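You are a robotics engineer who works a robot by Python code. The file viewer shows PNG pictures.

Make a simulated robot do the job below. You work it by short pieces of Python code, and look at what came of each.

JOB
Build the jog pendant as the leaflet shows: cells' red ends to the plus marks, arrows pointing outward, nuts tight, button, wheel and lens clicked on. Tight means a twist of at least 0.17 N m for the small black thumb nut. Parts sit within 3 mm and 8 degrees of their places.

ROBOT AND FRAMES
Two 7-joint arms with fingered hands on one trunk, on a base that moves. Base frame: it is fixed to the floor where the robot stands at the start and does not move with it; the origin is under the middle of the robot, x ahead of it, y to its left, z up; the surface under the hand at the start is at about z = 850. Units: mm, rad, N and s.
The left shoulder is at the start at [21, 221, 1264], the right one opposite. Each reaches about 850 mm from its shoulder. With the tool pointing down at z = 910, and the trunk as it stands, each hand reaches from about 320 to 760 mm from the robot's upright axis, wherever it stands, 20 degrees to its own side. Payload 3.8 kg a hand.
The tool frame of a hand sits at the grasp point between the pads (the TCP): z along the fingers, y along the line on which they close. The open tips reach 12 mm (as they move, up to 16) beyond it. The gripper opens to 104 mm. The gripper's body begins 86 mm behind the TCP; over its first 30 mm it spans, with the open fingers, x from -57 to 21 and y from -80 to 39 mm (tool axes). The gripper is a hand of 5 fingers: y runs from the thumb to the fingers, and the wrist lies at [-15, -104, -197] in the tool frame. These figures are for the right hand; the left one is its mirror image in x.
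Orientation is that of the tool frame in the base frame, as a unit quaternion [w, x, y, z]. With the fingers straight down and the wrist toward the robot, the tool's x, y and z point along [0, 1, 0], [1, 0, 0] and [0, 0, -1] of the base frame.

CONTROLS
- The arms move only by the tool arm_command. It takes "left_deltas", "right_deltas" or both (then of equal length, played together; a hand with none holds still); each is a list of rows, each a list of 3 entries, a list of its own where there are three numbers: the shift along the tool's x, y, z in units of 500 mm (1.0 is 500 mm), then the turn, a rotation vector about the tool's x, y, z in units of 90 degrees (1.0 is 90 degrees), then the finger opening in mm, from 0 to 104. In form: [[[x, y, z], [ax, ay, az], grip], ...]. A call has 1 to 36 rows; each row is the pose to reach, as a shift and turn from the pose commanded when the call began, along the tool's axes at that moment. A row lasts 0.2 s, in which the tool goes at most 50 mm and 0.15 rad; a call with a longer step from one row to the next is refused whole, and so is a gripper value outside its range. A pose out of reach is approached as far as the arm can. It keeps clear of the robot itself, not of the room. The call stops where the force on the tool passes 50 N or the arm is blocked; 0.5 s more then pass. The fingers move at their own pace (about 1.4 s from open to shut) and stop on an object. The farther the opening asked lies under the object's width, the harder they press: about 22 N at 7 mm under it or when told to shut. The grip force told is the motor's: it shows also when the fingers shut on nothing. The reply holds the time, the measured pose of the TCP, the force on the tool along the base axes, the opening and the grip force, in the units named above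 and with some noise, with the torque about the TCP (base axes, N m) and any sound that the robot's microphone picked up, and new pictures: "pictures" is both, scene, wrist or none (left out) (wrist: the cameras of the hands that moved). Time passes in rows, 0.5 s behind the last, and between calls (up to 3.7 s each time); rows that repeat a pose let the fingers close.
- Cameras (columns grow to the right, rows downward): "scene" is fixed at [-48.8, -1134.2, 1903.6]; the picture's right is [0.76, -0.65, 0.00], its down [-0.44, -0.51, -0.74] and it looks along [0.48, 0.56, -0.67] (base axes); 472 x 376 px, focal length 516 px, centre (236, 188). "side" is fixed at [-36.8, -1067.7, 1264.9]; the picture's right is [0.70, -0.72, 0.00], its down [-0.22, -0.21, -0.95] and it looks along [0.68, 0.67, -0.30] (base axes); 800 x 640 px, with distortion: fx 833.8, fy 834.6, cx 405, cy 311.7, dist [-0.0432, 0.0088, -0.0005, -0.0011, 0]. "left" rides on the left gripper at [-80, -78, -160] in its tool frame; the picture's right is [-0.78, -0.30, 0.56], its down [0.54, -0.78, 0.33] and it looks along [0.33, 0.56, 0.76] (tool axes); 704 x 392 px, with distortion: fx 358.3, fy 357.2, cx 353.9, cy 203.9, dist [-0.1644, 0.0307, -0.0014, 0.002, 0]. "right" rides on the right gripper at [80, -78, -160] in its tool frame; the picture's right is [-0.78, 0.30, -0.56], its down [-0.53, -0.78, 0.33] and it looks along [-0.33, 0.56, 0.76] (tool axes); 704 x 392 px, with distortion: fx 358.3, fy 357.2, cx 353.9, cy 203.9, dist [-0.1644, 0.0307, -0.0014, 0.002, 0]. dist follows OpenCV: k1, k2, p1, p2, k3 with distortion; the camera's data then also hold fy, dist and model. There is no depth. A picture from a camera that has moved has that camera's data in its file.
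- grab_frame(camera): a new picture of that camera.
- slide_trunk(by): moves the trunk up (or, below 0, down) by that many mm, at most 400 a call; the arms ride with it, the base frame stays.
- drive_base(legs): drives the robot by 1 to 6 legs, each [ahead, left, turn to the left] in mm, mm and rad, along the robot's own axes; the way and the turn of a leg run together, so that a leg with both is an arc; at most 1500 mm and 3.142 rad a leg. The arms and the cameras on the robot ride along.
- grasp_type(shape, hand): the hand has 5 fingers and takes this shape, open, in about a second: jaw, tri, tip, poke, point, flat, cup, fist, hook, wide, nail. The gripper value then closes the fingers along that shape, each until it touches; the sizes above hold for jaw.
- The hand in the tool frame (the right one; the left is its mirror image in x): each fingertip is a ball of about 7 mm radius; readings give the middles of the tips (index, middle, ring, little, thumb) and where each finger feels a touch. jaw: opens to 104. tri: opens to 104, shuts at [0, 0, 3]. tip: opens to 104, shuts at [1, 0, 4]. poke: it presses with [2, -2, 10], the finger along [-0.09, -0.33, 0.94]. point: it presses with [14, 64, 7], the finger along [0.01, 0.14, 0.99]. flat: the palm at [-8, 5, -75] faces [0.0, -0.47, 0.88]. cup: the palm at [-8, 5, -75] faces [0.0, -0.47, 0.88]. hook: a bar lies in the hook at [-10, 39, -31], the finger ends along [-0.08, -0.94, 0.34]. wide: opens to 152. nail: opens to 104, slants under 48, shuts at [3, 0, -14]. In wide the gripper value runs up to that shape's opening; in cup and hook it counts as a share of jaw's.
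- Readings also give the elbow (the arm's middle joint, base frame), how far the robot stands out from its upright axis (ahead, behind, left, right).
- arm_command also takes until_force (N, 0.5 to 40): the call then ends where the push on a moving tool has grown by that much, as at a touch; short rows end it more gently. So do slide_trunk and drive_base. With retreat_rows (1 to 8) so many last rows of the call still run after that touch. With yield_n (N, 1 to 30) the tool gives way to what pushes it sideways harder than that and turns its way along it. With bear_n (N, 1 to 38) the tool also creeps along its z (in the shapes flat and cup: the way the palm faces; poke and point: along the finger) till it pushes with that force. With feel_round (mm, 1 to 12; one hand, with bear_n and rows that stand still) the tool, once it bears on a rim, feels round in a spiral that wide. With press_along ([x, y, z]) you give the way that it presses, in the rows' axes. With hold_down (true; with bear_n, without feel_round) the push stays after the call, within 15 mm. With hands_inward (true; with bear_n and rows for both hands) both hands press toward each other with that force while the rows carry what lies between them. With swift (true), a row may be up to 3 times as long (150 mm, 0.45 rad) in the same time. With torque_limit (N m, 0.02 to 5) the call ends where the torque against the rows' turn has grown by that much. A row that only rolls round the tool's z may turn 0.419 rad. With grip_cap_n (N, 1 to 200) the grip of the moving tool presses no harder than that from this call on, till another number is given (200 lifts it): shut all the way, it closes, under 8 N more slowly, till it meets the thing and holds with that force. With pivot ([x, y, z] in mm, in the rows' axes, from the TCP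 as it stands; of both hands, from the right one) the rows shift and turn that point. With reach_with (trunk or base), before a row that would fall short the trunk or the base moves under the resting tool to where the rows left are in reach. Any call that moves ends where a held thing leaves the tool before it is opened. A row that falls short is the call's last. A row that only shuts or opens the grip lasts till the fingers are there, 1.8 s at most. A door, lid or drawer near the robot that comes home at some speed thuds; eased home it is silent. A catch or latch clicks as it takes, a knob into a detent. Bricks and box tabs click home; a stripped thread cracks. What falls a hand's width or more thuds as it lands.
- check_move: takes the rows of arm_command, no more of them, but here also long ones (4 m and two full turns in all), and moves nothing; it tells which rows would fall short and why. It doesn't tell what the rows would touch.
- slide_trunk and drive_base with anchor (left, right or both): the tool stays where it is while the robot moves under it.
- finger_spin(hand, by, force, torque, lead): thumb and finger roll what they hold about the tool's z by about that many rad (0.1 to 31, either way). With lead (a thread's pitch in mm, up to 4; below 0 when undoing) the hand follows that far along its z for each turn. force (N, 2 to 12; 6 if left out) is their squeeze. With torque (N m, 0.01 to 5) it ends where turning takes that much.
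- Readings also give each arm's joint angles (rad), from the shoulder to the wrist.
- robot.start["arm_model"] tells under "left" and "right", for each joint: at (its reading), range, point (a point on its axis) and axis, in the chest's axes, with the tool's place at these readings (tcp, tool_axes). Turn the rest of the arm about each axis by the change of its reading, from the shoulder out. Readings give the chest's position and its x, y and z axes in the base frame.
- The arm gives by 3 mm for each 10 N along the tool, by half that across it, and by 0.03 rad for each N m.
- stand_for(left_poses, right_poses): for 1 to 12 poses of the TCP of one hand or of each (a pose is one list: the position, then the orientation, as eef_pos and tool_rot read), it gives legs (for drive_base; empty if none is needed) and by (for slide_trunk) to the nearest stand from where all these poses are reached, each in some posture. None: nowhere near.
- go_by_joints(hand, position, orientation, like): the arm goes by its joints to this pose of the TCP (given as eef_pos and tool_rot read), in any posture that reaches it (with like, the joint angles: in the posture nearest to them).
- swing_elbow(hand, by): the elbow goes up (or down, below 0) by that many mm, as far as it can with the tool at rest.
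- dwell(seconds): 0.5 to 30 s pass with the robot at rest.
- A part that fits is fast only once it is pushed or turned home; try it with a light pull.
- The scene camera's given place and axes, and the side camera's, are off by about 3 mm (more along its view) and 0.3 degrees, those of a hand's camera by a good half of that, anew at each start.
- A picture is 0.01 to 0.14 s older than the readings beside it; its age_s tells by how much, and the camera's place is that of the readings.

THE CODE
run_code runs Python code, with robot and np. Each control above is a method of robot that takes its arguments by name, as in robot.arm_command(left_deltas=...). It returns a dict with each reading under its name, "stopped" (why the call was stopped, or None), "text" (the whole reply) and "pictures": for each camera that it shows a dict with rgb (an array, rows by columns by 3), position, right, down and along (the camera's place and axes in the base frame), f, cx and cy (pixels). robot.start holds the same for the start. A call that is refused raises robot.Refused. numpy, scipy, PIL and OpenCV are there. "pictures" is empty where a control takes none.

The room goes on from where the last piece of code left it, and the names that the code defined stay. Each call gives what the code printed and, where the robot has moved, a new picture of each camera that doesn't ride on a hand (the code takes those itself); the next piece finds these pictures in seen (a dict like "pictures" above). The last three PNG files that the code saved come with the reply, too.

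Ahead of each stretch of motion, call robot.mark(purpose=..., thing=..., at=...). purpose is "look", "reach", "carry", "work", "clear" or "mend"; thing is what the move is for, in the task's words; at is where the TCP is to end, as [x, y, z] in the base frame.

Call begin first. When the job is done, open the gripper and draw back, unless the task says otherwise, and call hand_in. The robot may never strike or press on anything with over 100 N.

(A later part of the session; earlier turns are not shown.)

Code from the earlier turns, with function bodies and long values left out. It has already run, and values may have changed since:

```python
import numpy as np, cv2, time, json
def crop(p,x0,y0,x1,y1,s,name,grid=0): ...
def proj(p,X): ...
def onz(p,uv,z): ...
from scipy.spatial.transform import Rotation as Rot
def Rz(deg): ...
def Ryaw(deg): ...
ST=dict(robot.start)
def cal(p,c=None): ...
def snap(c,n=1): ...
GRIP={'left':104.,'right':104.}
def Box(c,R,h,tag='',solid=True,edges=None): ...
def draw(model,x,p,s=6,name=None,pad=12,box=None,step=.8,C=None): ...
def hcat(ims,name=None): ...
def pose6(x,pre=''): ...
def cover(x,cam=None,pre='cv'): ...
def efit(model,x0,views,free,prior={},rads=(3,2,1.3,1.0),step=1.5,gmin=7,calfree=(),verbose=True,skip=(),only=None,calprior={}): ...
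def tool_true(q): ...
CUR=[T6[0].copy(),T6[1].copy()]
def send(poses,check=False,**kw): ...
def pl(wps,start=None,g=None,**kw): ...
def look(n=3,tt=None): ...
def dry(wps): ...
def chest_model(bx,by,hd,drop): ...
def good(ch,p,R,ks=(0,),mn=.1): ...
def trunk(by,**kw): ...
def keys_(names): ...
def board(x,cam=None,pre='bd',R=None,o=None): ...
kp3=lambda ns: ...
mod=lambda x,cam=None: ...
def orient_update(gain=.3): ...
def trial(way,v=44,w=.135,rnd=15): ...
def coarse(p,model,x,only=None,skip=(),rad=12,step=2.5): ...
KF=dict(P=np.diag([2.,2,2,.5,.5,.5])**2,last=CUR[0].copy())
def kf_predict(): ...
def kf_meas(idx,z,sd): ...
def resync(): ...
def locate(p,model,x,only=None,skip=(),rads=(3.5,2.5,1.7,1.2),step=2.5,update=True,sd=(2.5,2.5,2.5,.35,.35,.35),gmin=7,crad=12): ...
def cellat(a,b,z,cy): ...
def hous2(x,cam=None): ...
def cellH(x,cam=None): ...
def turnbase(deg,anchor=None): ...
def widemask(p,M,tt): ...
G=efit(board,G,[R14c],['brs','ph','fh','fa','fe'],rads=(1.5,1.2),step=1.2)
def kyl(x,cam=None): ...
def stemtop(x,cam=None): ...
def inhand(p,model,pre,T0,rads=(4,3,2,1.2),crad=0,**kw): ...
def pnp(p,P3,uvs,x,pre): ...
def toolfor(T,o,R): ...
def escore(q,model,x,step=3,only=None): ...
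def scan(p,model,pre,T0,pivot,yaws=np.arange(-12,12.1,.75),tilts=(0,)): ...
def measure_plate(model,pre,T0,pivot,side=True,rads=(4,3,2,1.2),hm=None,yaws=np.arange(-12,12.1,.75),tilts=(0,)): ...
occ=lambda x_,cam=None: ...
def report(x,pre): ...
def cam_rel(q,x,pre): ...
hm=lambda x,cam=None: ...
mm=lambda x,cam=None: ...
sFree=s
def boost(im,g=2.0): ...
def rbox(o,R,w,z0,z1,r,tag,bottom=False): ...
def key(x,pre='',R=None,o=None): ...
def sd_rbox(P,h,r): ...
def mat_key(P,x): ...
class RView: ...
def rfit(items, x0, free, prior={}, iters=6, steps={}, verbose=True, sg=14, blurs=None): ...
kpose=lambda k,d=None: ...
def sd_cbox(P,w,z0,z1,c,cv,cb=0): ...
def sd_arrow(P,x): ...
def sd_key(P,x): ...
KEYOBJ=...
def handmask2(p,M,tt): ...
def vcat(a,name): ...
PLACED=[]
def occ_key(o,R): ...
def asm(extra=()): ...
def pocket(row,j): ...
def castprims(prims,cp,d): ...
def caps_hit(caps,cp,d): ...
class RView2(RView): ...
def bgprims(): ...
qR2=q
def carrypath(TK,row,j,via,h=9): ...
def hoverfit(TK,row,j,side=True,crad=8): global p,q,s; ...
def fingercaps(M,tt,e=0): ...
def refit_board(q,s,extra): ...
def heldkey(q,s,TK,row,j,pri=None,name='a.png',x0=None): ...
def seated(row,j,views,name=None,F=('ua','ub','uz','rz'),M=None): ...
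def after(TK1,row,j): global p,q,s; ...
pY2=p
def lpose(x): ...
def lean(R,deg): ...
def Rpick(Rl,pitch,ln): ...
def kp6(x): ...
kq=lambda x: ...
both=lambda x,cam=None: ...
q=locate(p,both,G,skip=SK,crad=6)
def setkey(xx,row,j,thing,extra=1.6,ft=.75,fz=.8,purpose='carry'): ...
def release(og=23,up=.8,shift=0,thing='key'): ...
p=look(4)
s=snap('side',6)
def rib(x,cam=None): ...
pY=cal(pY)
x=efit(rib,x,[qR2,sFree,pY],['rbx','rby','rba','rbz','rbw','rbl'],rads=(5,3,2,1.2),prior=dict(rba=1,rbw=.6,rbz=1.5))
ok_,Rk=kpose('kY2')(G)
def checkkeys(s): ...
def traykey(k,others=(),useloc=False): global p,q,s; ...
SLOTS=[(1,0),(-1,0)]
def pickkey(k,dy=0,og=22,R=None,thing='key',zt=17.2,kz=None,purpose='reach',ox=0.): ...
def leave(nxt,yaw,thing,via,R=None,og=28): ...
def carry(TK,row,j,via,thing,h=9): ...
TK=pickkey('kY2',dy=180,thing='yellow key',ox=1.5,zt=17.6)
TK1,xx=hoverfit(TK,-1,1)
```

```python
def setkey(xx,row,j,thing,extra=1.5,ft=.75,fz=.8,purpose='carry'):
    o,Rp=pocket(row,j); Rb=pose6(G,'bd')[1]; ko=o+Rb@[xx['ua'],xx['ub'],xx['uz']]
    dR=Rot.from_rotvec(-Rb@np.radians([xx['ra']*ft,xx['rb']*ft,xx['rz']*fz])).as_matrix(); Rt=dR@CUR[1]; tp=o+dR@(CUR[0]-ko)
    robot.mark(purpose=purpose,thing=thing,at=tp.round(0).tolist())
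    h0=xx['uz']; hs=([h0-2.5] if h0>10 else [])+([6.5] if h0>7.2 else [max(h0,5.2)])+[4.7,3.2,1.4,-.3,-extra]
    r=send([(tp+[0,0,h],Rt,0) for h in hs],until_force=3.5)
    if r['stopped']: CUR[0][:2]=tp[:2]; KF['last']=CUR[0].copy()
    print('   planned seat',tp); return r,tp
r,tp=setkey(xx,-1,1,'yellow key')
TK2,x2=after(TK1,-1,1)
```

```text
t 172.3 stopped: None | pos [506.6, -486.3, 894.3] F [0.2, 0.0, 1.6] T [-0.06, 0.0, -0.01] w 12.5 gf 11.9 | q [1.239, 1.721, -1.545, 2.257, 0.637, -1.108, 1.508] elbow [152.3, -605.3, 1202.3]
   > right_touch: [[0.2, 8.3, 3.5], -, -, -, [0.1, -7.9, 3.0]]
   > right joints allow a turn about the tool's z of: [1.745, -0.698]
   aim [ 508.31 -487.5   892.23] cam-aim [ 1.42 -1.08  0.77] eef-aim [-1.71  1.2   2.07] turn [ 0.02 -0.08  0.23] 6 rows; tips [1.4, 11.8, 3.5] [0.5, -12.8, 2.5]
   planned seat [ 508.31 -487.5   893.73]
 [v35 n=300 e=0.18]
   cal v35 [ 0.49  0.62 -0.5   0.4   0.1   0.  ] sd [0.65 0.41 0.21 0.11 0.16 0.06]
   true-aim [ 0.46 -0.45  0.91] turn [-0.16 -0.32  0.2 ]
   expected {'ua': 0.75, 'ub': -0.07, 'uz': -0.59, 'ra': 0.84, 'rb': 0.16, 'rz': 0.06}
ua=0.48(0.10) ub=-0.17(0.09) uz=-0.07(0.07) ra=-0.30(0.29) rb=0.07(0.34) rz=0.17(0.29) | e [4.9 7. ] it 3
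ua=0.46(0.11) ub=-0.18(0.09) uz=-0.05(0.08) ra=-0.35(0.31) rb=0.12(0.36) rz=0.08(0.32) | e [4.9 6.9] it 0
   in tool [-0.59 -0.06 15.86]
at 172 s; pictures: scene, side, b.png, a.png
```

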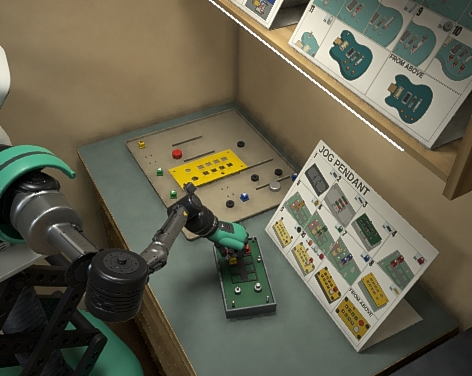

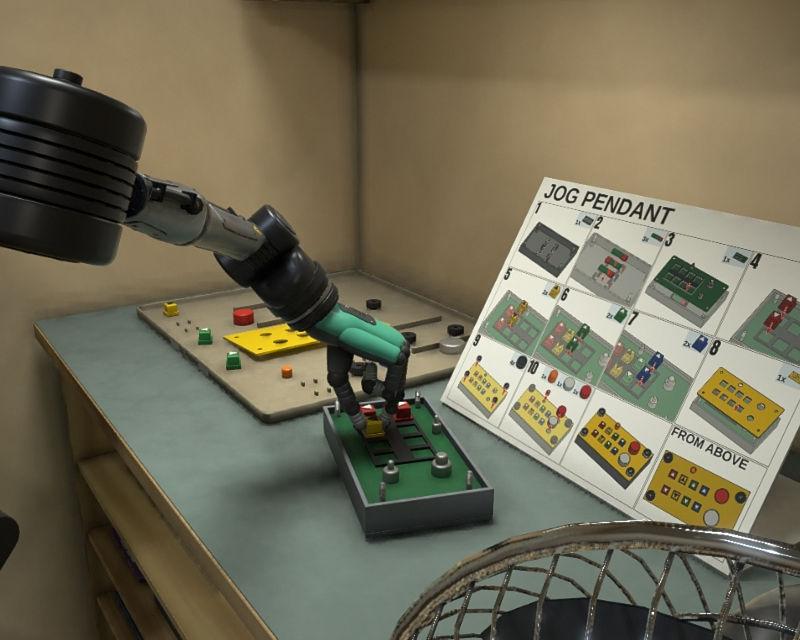

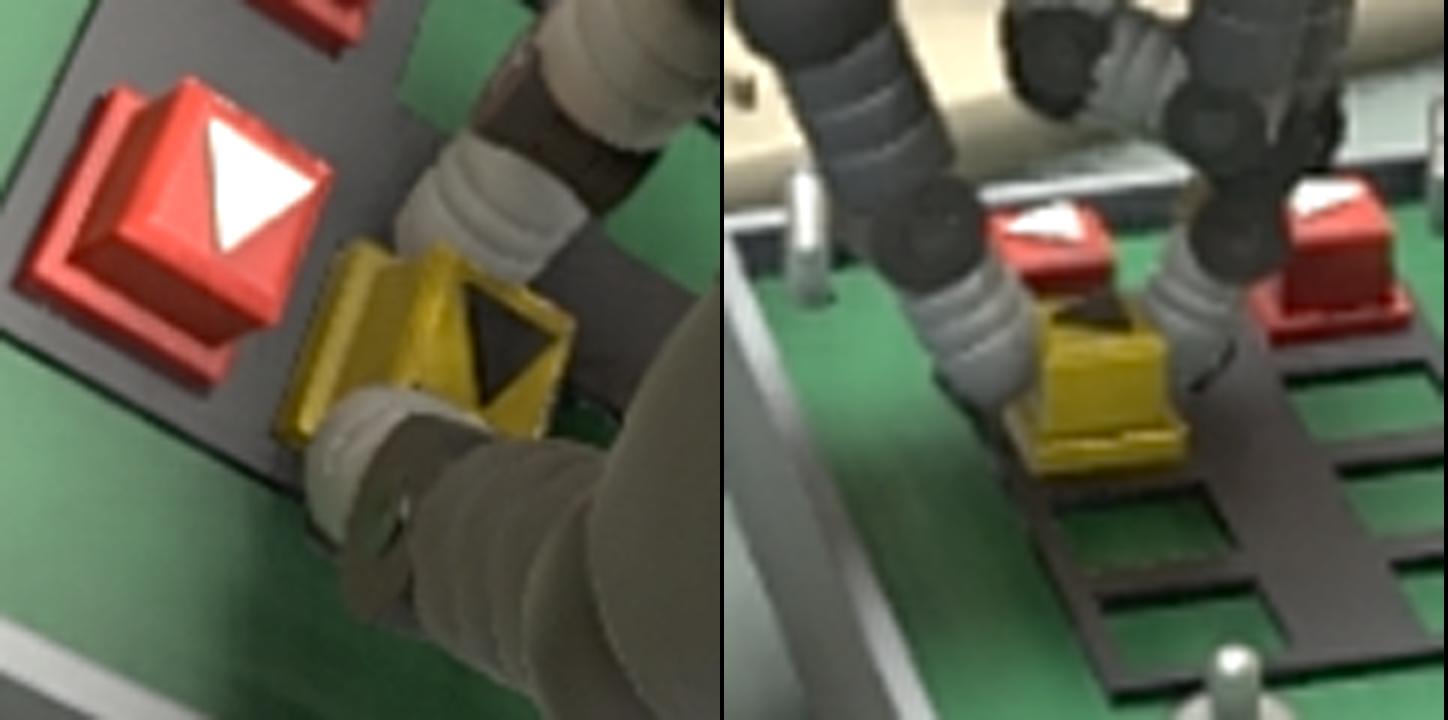

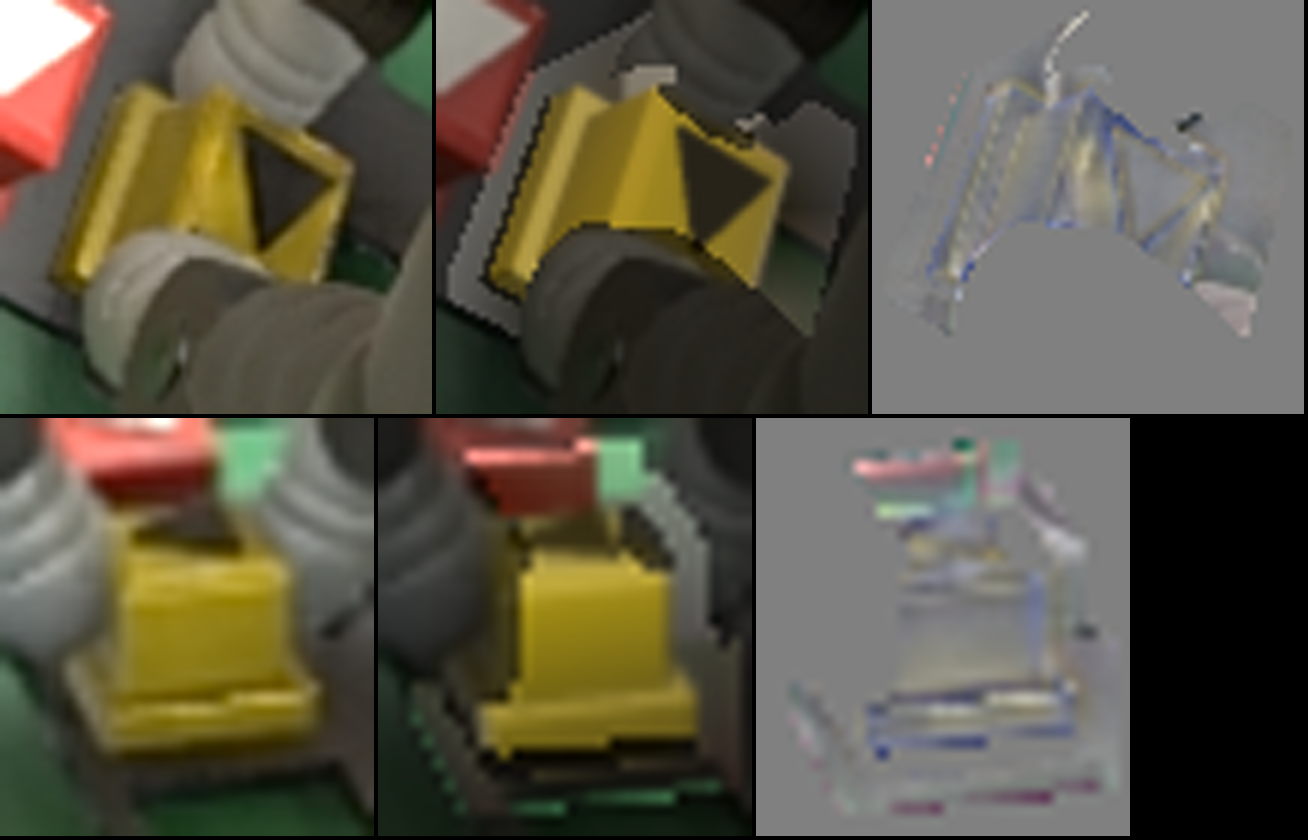

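```python
r=release(og=25,thing='yellow key')
assert not r.get('right_touch')
PLACED.append(pocket(-1,1)); SLOTS.append((-1,1))
RY1=lean(Ryaw(G['kY1a']),10); print(-RY1[:,2])
r=leave([613,90,901],None,'yellow key',[([560,-260,950],lean(Ryaw(-22),3)),([602,20,940],RY1)],R=RY1)
traykey('kY1'); checkkeys(s)
```

```text
t 173.9 stopped: None | pos [506.5, -486.4, 893.8] F [0.1, 0.3, 0.1] T [0.02, 0.0, -0.01] w 24.5 gf 0.1 | q [1.239, 1.721, -1.545, 2.257, 0.637, -1.108, 1.508] elbow [152.3, -605.3, 1202.3]
   > right joints allow a turn about the tool's z of: [1.745, -0.698]
   aim [ 508.77 -487.96  893.94] cam-aim [ 0.91 -0.79 -1.5 ] eef-aim [-2.27  1.56 -0.14] turn [ 0.04 -0.03  0.22] 2 rows; tips [0.1, 20.8, 4.7] [0.0, -19.9, 2.7]
   touch None
[-0.04 -0.17  0.98]
t 178.3 stopped: None | pos [611.5, 91.8, 901.8] F [0.1, -0.7, 0.8] T [0.01, -0.03, -0.01] w 27.4 gf 0.0 | q [1.377, -0.023, -1.529, 1.26, 0.628, -1.415, 1.717] elbow [410.7, -250.1, 1113.0]
   > right joints allow a turn about the tool's z of: [0.698, -1.222]
   aim [613.  90. 901.] cam-aim [-0.43  0.79  0.67] eef-aim [-1.5  1.8  0.8] turn [-0.33  0.06  0.09] 20 rows; tips [0.3, 20.7, 4.4] [0.3, -22.0, 3.1]
dx=-1.55(0.12) dy=0.07(0.13) dz=1.17(0.34) kY1a=-12.87(0.48) | e [4.] it 4
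dx=-1.48(0.13) dy=-0.01(0.13) dz=0.93(0.35) kY1a=-12.98(0.49) | e [4.] it 4
ua=0.69(0.05) uz=0.79(0.04) rz=1.25(0.49) | e [7.6] it 3
ua=0.33(0.05) uz=1.15(0.04) rz=0.52(0.44) | e [10.5] it 2
ua=0.07(0.03) uz=0.46(0.02) rz=-0.05(0.26) | e [10.7] it 0
at 178 s; pictures: scene, side, b.png, a.png
```

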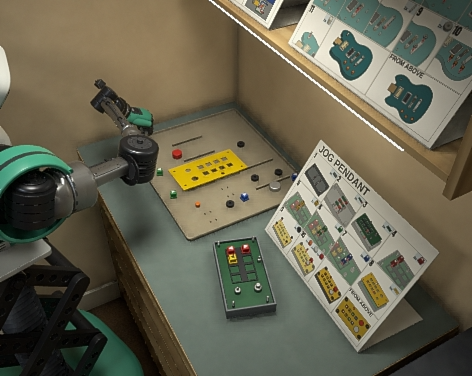

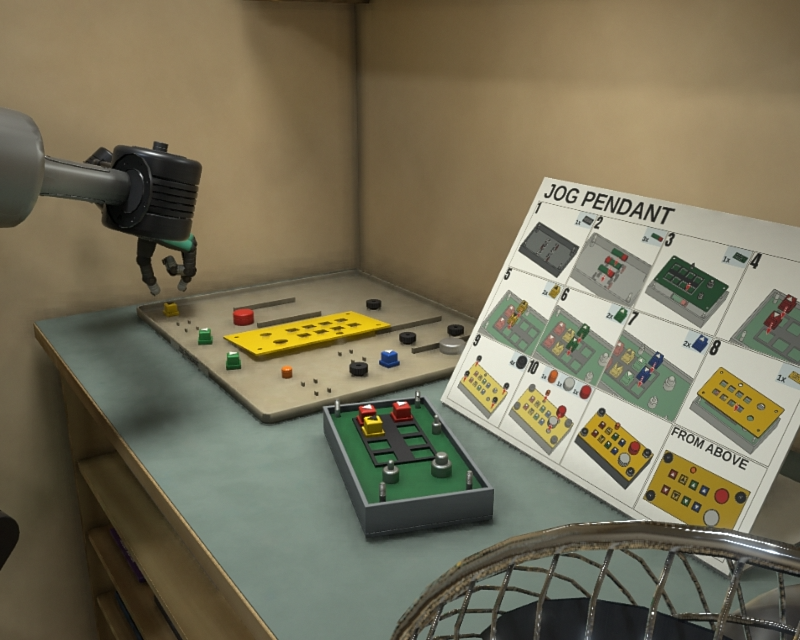

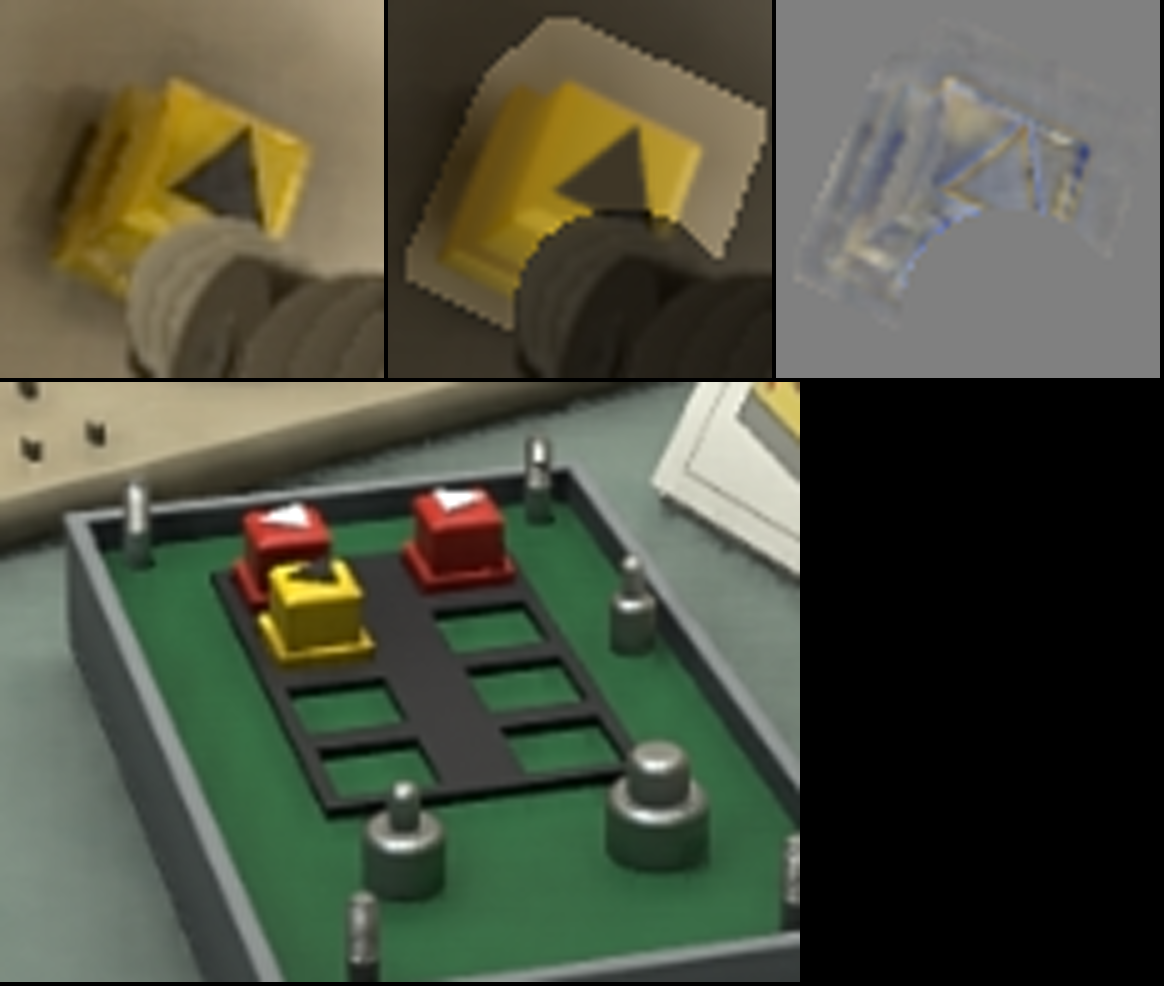

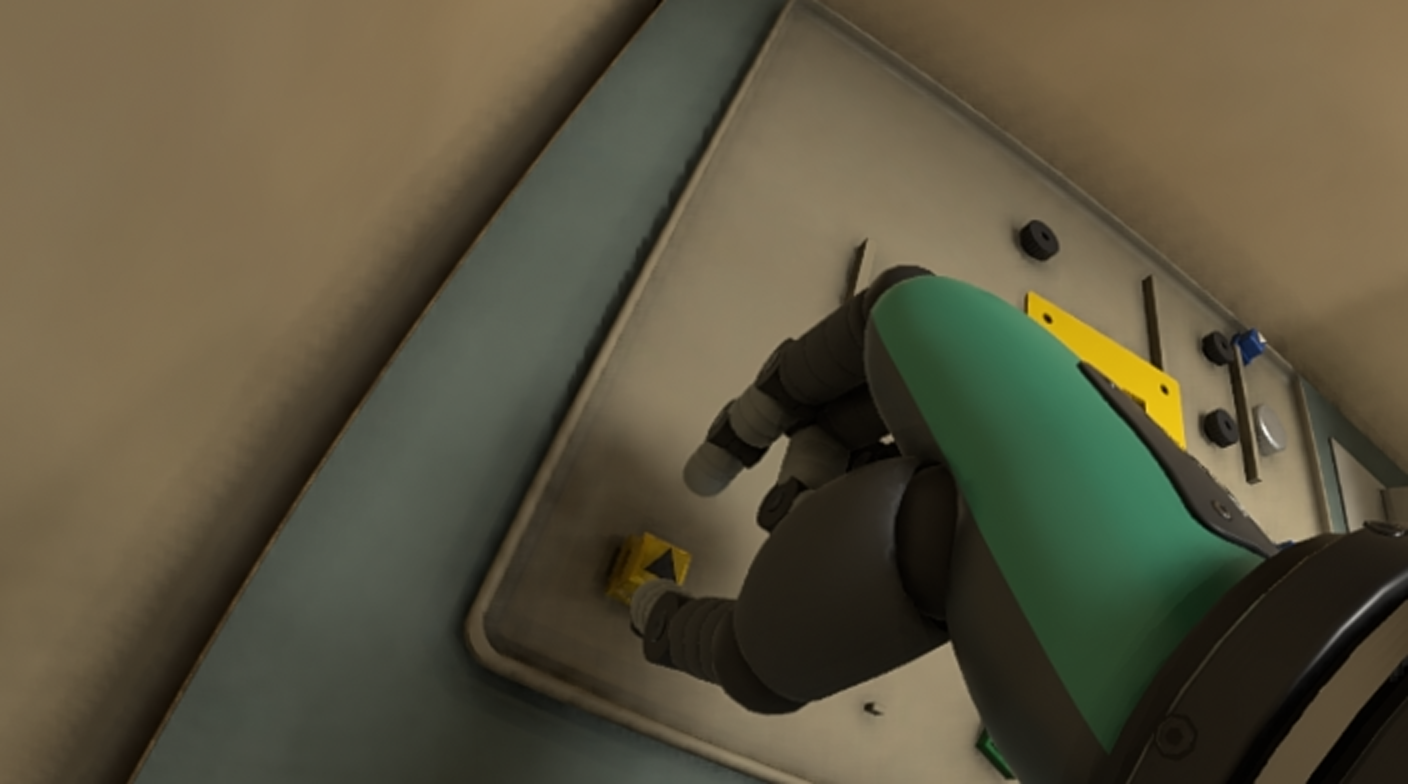

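```python
TK=pickkey('kY1',R=lean(Ryaw(-12.6),10),thing='yellow key',zt=17.2); resync()
r=carry(TK,1,1,[([604,50,930],lean(Ryaw(-15),10)),([575,-260,952],lean(Ryaw(-24),10))],'yellow key',h=11)
TK1,xx=hoverfit(TK,1,1)
```

```text
t 180.9 stopped: None | pos [611.1, 91.2, 872.6] F [-0.5, -0.2, 0.7] T [-0.02, 0.0, 0.01] w 10.1 gf 12.0 | q [1.332, -0.026, -1.553, 1.236, 0.588, -1.375, 1.735] elbow [405.1, -246.6, 1104.0]
   > right_mean force: [-0.05, -0.12, -0.09]
   > right_touch: [[0.9, 7.6, 3.8], -, -, -, [0.0, -8.5, 3.3]]
   > right joints allow a turn about the tool's z of: [0.698, -1.222]
   aim [613.    89.01 873.78] cam-aim [-2.47  0.03  0.05] eef-aim [-1.9   2.19 -1.18] turn [-0.26  0.02  0.35] 7 rows; tips [1.2, 12.4, 3.4] [-0.4, -13.0, 3.3]
t 185.0 stopped: None | pos [538.6, -508.7, 902.8] F [0.4, 0.2, 0.3] T [-0.01, -0.02, 0.03] w 10.1 gf 12.2 | q [1.243, 1.778, -1.52, 2.108, 0.829, -0.805, 1.391] elbow [135.3, -603.1, 1212.4]
   > right_touch: [[1.3, 7.7, 3.9], -, -, -, [1.2, -7.5, 3.9]]
   > right joints allow a turn about the tool's z of: [2.094, -0.349]
   aim [ 540.2  -510.06  904.04] cam-aim [-1.03 -0.52  0.9 ] eef-aim [-1.6   1.36 -1.24] turn [ 0.05  0.05 -0.03] 18 rows; tips [1.2, 12.4, 3.4] [-0.4, -13.0, 3.3]
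 [v36 n=331 e=0.34]
   cal v36 [ 1.02  0.02  0.18 -0.24 -0.34  0.08] sd [0.93 0.53 0.2  0.15 0.24 0.09]
   true-aim [-0.7   0.14 -0.42] turn [ 0.38  0.18 -0.02]
   expected {'ua': -1.3, 'ub': -0.52, 'uz': 10.5, 'ra': 0.24, 'rb': 0.36, 'rz': -0.04}
ua=-0.78(0.05) ub=-1.41(0.03) uz=9.56(0.05) ra=1.32(0.12) rb=2.62(0.16) rz=1.60(0.11) | e [ 9.9 11. ] it 4
ua=-0.49(0.06) ub=-1.50(0.03) uz=9.12(0.05) ra=1.30(0.15) rb=2.38(0.18) rz=1.70(0.13) | e [8.8 8.8] it 2
ua=-0.41(0.06) ub=-1.53(0.03) uz=8.99(0.05) ra=1.28(0.15) rb=2.33(0.21) rz=1.71(0.14) | e [8.8 8.9] it 2
ua=-0.39(0.06) ub=-1.54(0.04) uz=8.96(0.05) ra=1.26(0.15) rb=2.28(0.20) rz=1.74(0.14) | e [8.7 8.9] it 1
   in tool [-2.    0.69 17.11]
at 185 s; pictures: scene, side, b.png, a.png
```

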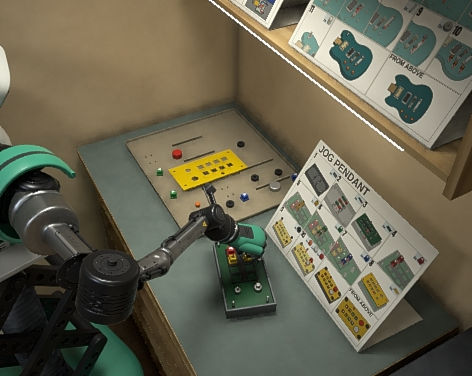

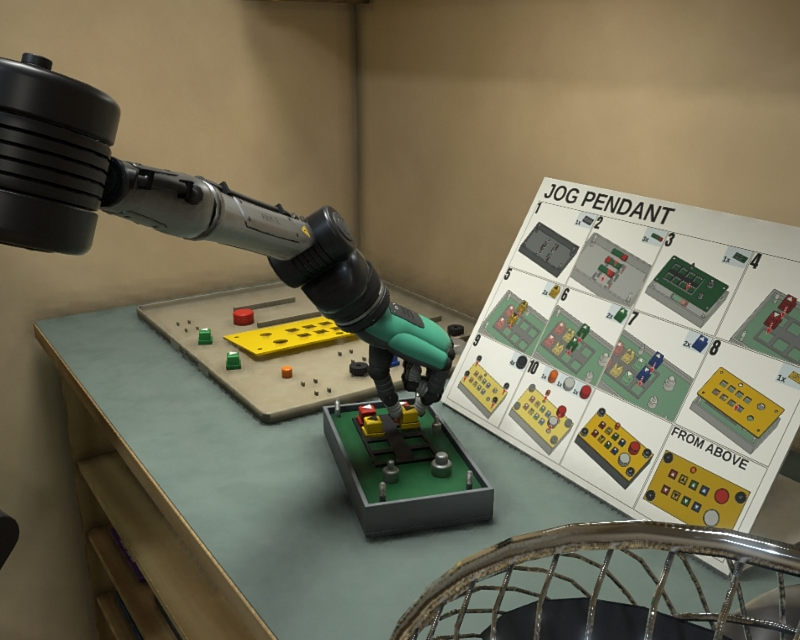

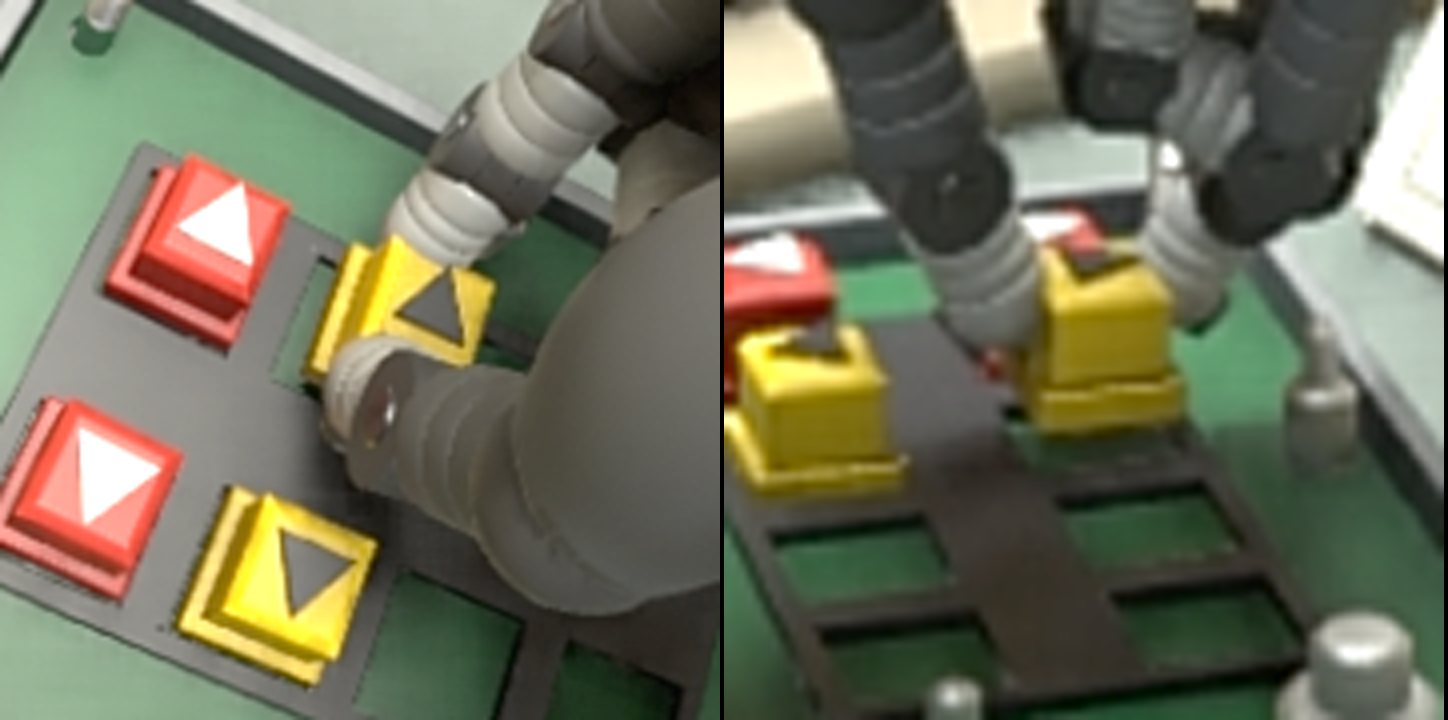

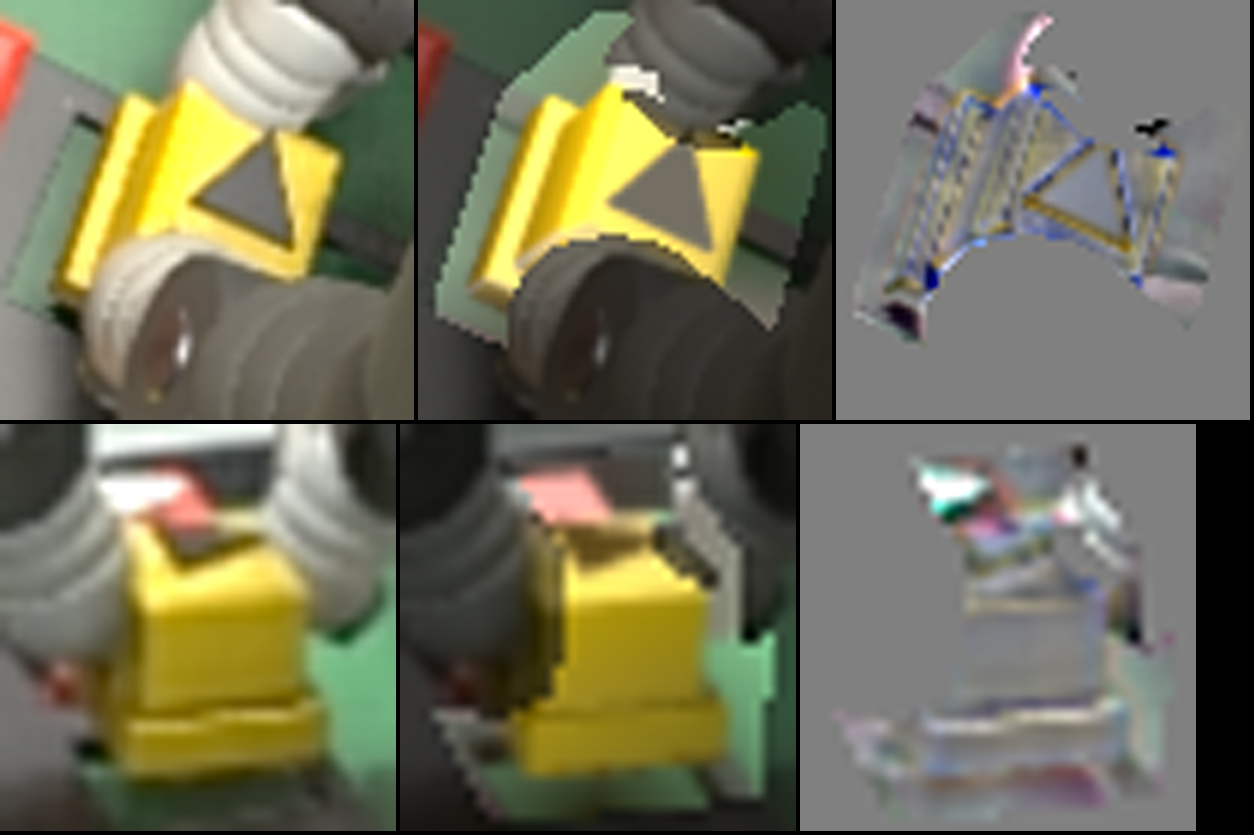

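```python
ex=occ_key(CUR[0]+CUR[1]@TK1[0],CUR[1]@TK1[1])
q=refit_board(q,s,ex); RH=Rz(G['hy'])
TK1,xx=heldkey(q,s,TK1,1,1,x0=xx)
for rj in SLOTS: x=seated(*rj,[q,s],M=q['T'])
draw(asm(ex),G,q,s=4,name='b.png',box=[190,130,440,392]);
```

```text
bdx=504.41(0.08) bdy=-532.73(0.08) bdyaw=-30.78(0.07) hx=503.73(0.07) hyy=-532.86(0.08) hy=-30.88(0.04) [v36 n=470 e=0.20] [side n=856 e=0.16]
   cal v36 [ 0.73  0.62  0.38 -0.1  -0.26  0.16] sd [0.92 0.54 0.21 0.15 0.24 0.09]
   expected {'ua': -0.4, 'ub': -1.78, 'uz': 8.64, 'ra': 1.28, 'rb': 2.1, 'rz': 1.65}
ua=-0.50(0.06) ub=-1.73(0.03) uz=8.90(0.05) ra=1.25(0.15) rb=2.12(0.20) rz=1.67(0.14) | e [8.7 8.9] it 4
ua=-0.49(0.06) ub=-1.73(0.04) uz=8.87(0.05) ra=1.25(0.15) rb=2.11(0.20) rz=1.67(0.14) | e [8.9 8.9] it 1
   in tool [-1.91  0.6  16.9 ]
ua=0.57(0.04) ub=-0.46(0.02) uz=0.96(0.08) rz=0.14(0.10) | e [ 6.2 10.8] it 3
ua=0.42(0.01) ub=-0.20(0.01) uz=1.02(0.04) rz=-1.06(0.09) | e [ 5.3 10. ] it 3
ua=0.18(0.01) ub=-0.44(0.01) uz=0.38(0.04) rz=0.20(0.08) | e [9.1 9.2] it 3
at 185 s; pictures: a.png, b.png
```

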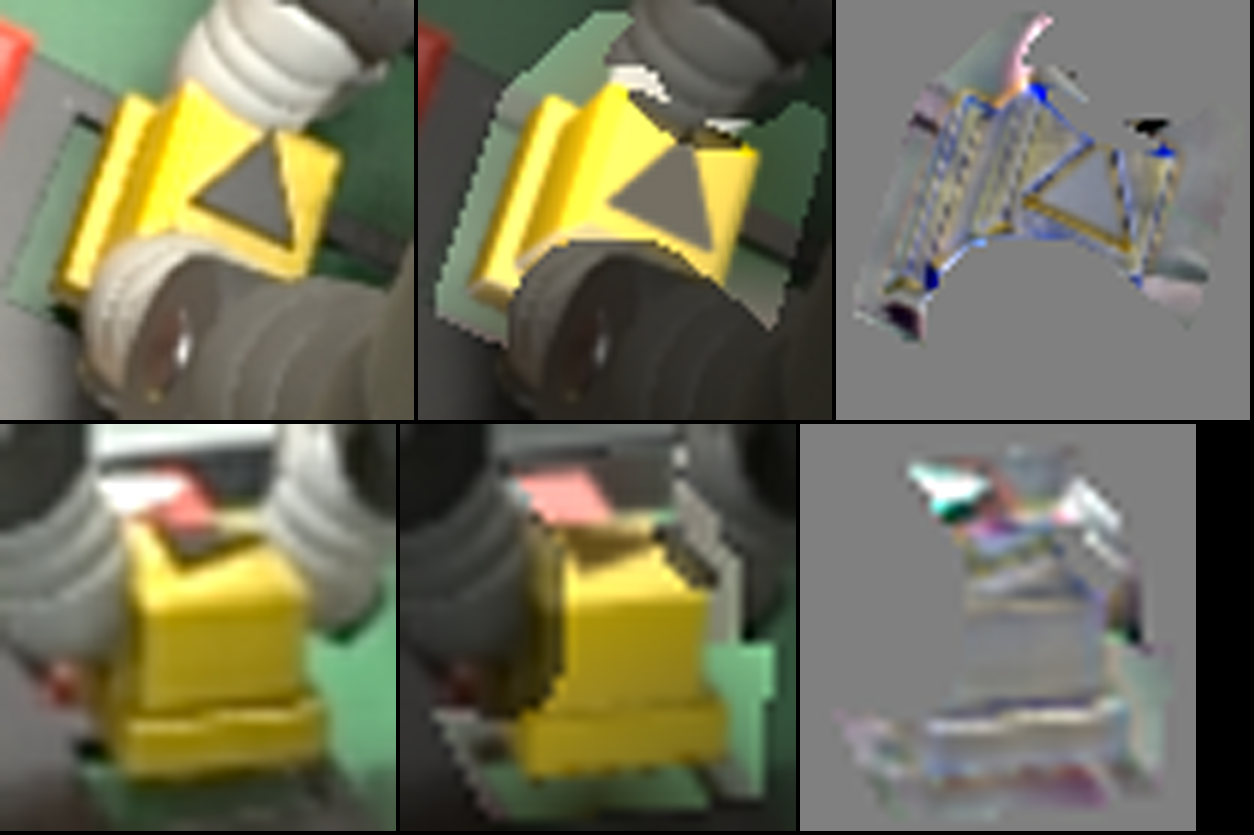

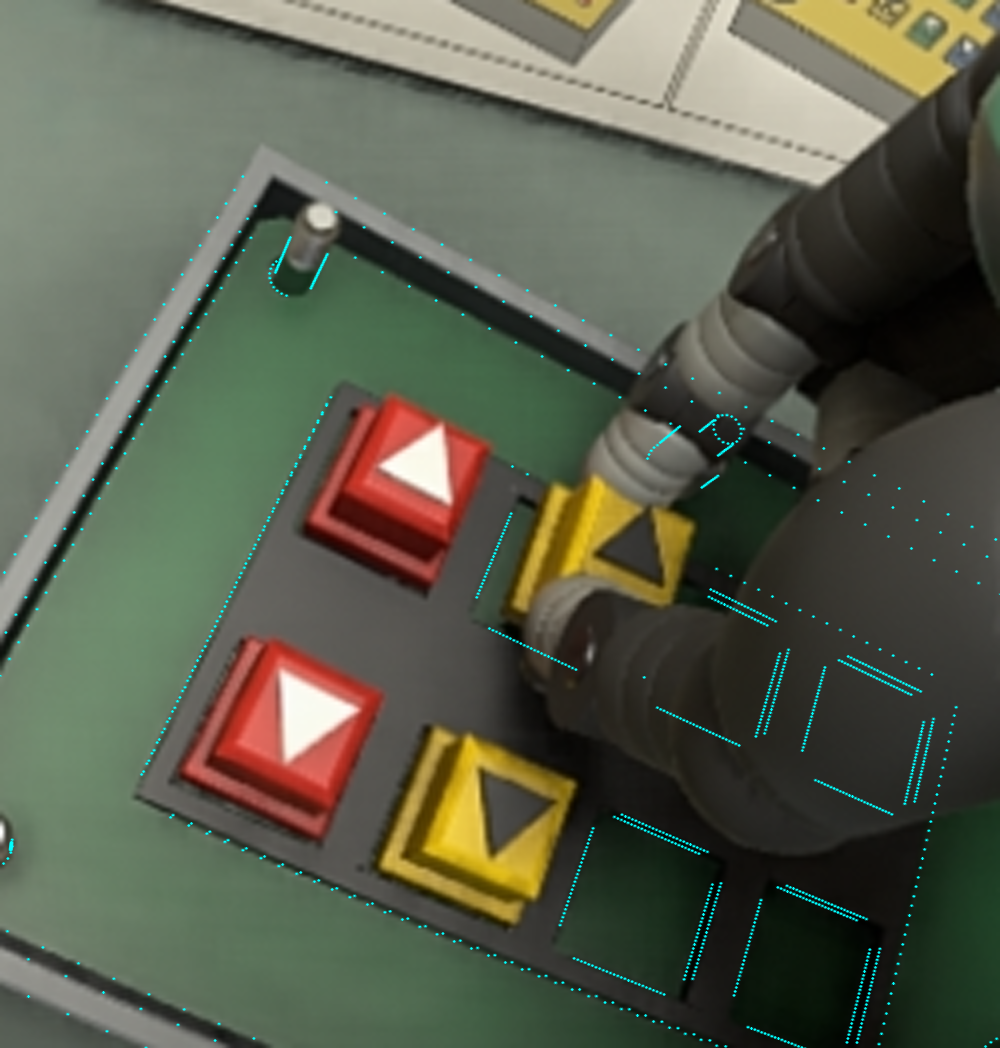

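```python
xx['ua']-=.12; xx['ub']+=.15
r,tp=setkey(xx,1,1,'yellow key',ft=.4)
TK2,x2=after(TK1,1,1)
```

```text
t 186.5 stopped: None | pos [539.3, -509.0, 895.3] F [0.0, -0.4, 3.0] T [-0.03, -0.01, 0.0] w 10.0 gf 12.6 | q [1.232, 1.758, -1.538, 2.108, 0.754, -0.817, 1.461] elbow [139.8, -606.5, 1210.2]
   > right_touch: [[1.4, 8.1, 4.1], -, -, -, [0.9, -7.8, 3.5]]
   > right joints allow a turn about the tool's z of: [2.094, -0.524]
   aim [ 540.05 -508.7   892.84] cam-aim [-0.62 -0.57  2.59] eef-aim [-0.75 -0.3   2.46] turn [-0.21 -0.1   0.35] 6 rows; tips [1.2, 12.4, 3.4] [0.8, -13.0, 3.6]
   planned seat [ 540.05 -508.7   894.34]
 [v37 n=291 e=0.22]
   cal v37 [ 1.69 -0.75 -0.96  0.07 -0.17 -0.23] sd [0.86 0.54 0.17 0.15 0.23 0.08]
   true-aim [ 0.27 -0.69  1.69] turn [0.05 0.04 0.28]
   expected {'ua': 0.72, 'ub': -0.67, 'uz': 0.19, 'ra': 0.52, 'rb': 1.16, 'rz': 0.67}
ua=0.49(0.05) ub=-0.57(0.03) uz=0.63(0.05) ra=0.30(0.13) rb=0.81(0.16) rz=-0.30(0.12) | e [9.1 8.3] it 3
ua=0.57(0.07) ub=-0.57(0.04) uz=0.62(0.06) ra=0.32(0.15) rb=0.56(0.21) rz=-0.28(0.14) | e [9.  7.2] it 2
   in tool [-1.74  0.45 16.5 ]
at 186 s; pictures: scene, side, b.png, a.png
```

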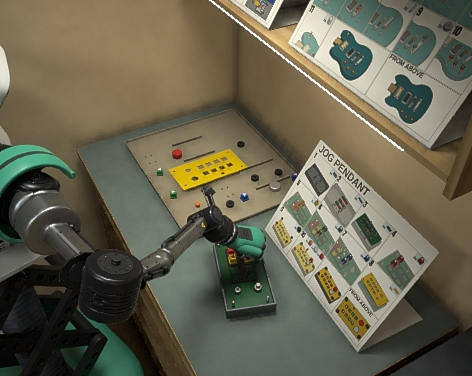

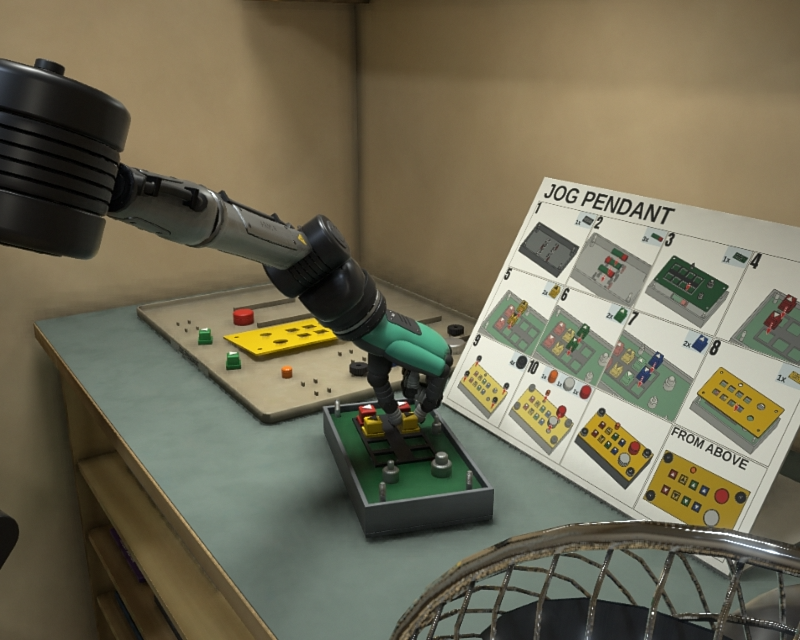

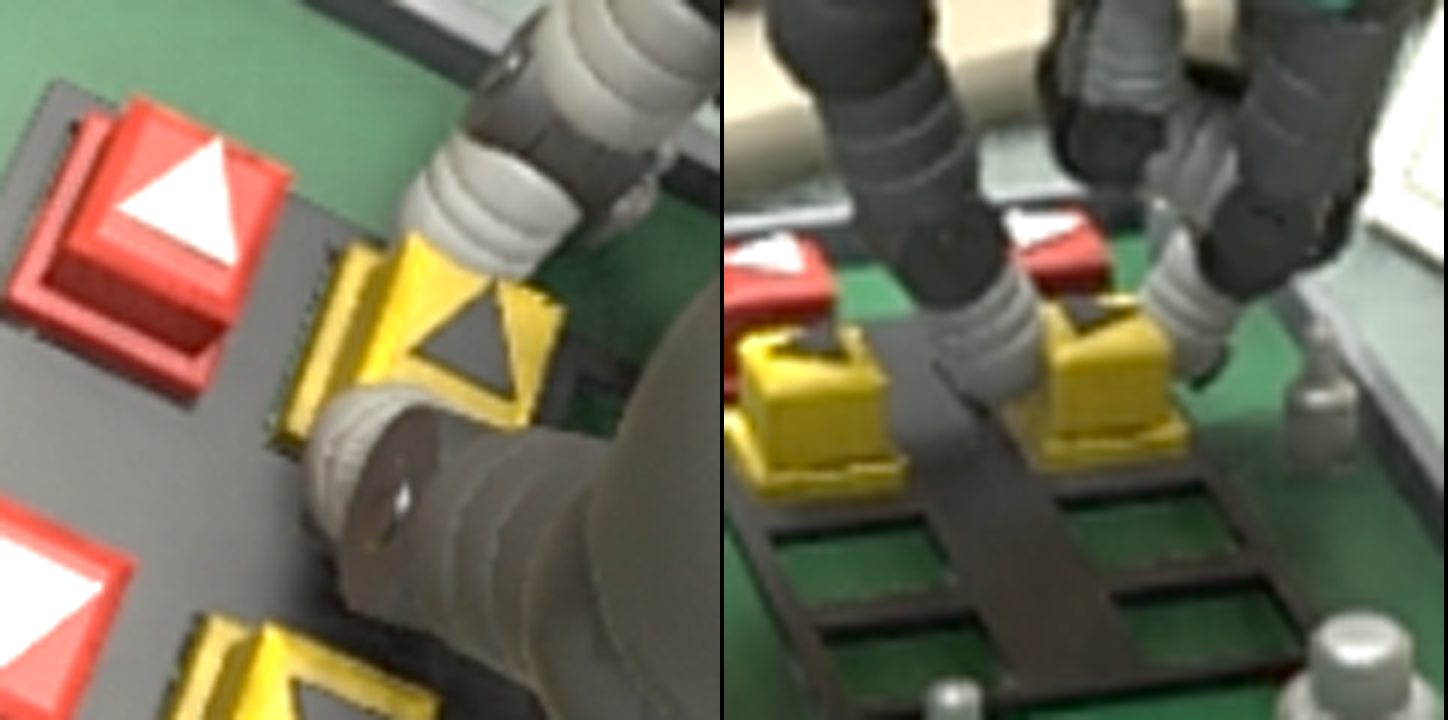

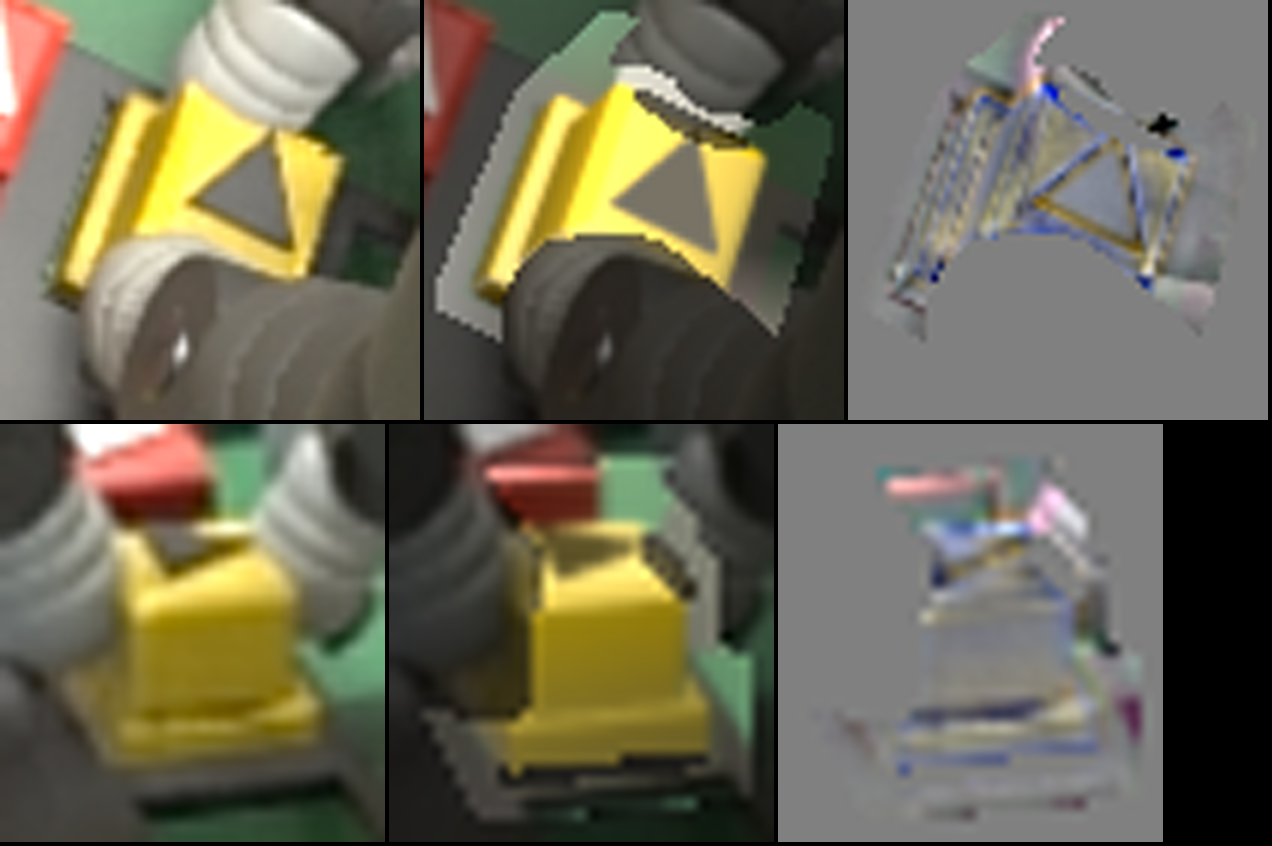

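```python
r=release(og=20.5,thing='yellow key')
def gaps(row,j):
    global p,s
    p=look(4); s=snap('side',8); uv=proj(s,pocket(row,j)[0]).astype(int)
    hcat([crop(boost(p['rgb'],1.2),270,210,390,350,5,'tmp_.jpg'),crop(boost(s['rgb'],1.3),uv[0]-50,uv[1]-45,uv[0]+40,uv[1]+20,11,'tmp_.jpg')],'b.png')
gaps(1,1)
```

```text
t 188.1 stopped: None | pos [539.2, -509.1, 895.0] F [0.0, -0.7, -0.2] T [0.0, -0.01, 0.04] w 18.4 gf 0.0 | q [1.23, 1.758, -1.538, 2.108, 0.756, -0.819, 1.461] elbow [139.8, -606.5, 1210.2]
   > right joints allow a turn about the tool's z of: [2.094, -0.524]
   aim [ 540.31 -509.39  895.34] cam-aim [-1.77 -0.55 -0.74] eef-aim [-1.11  0.29 -0.34] turn [-0.13 -0.04  0.28] 2 rows; tips [0.3, 16.7, 5.2] [0.9, -18.2, 3.0]
   touch None
at 188 s; pictures: scene, side, b.png
```

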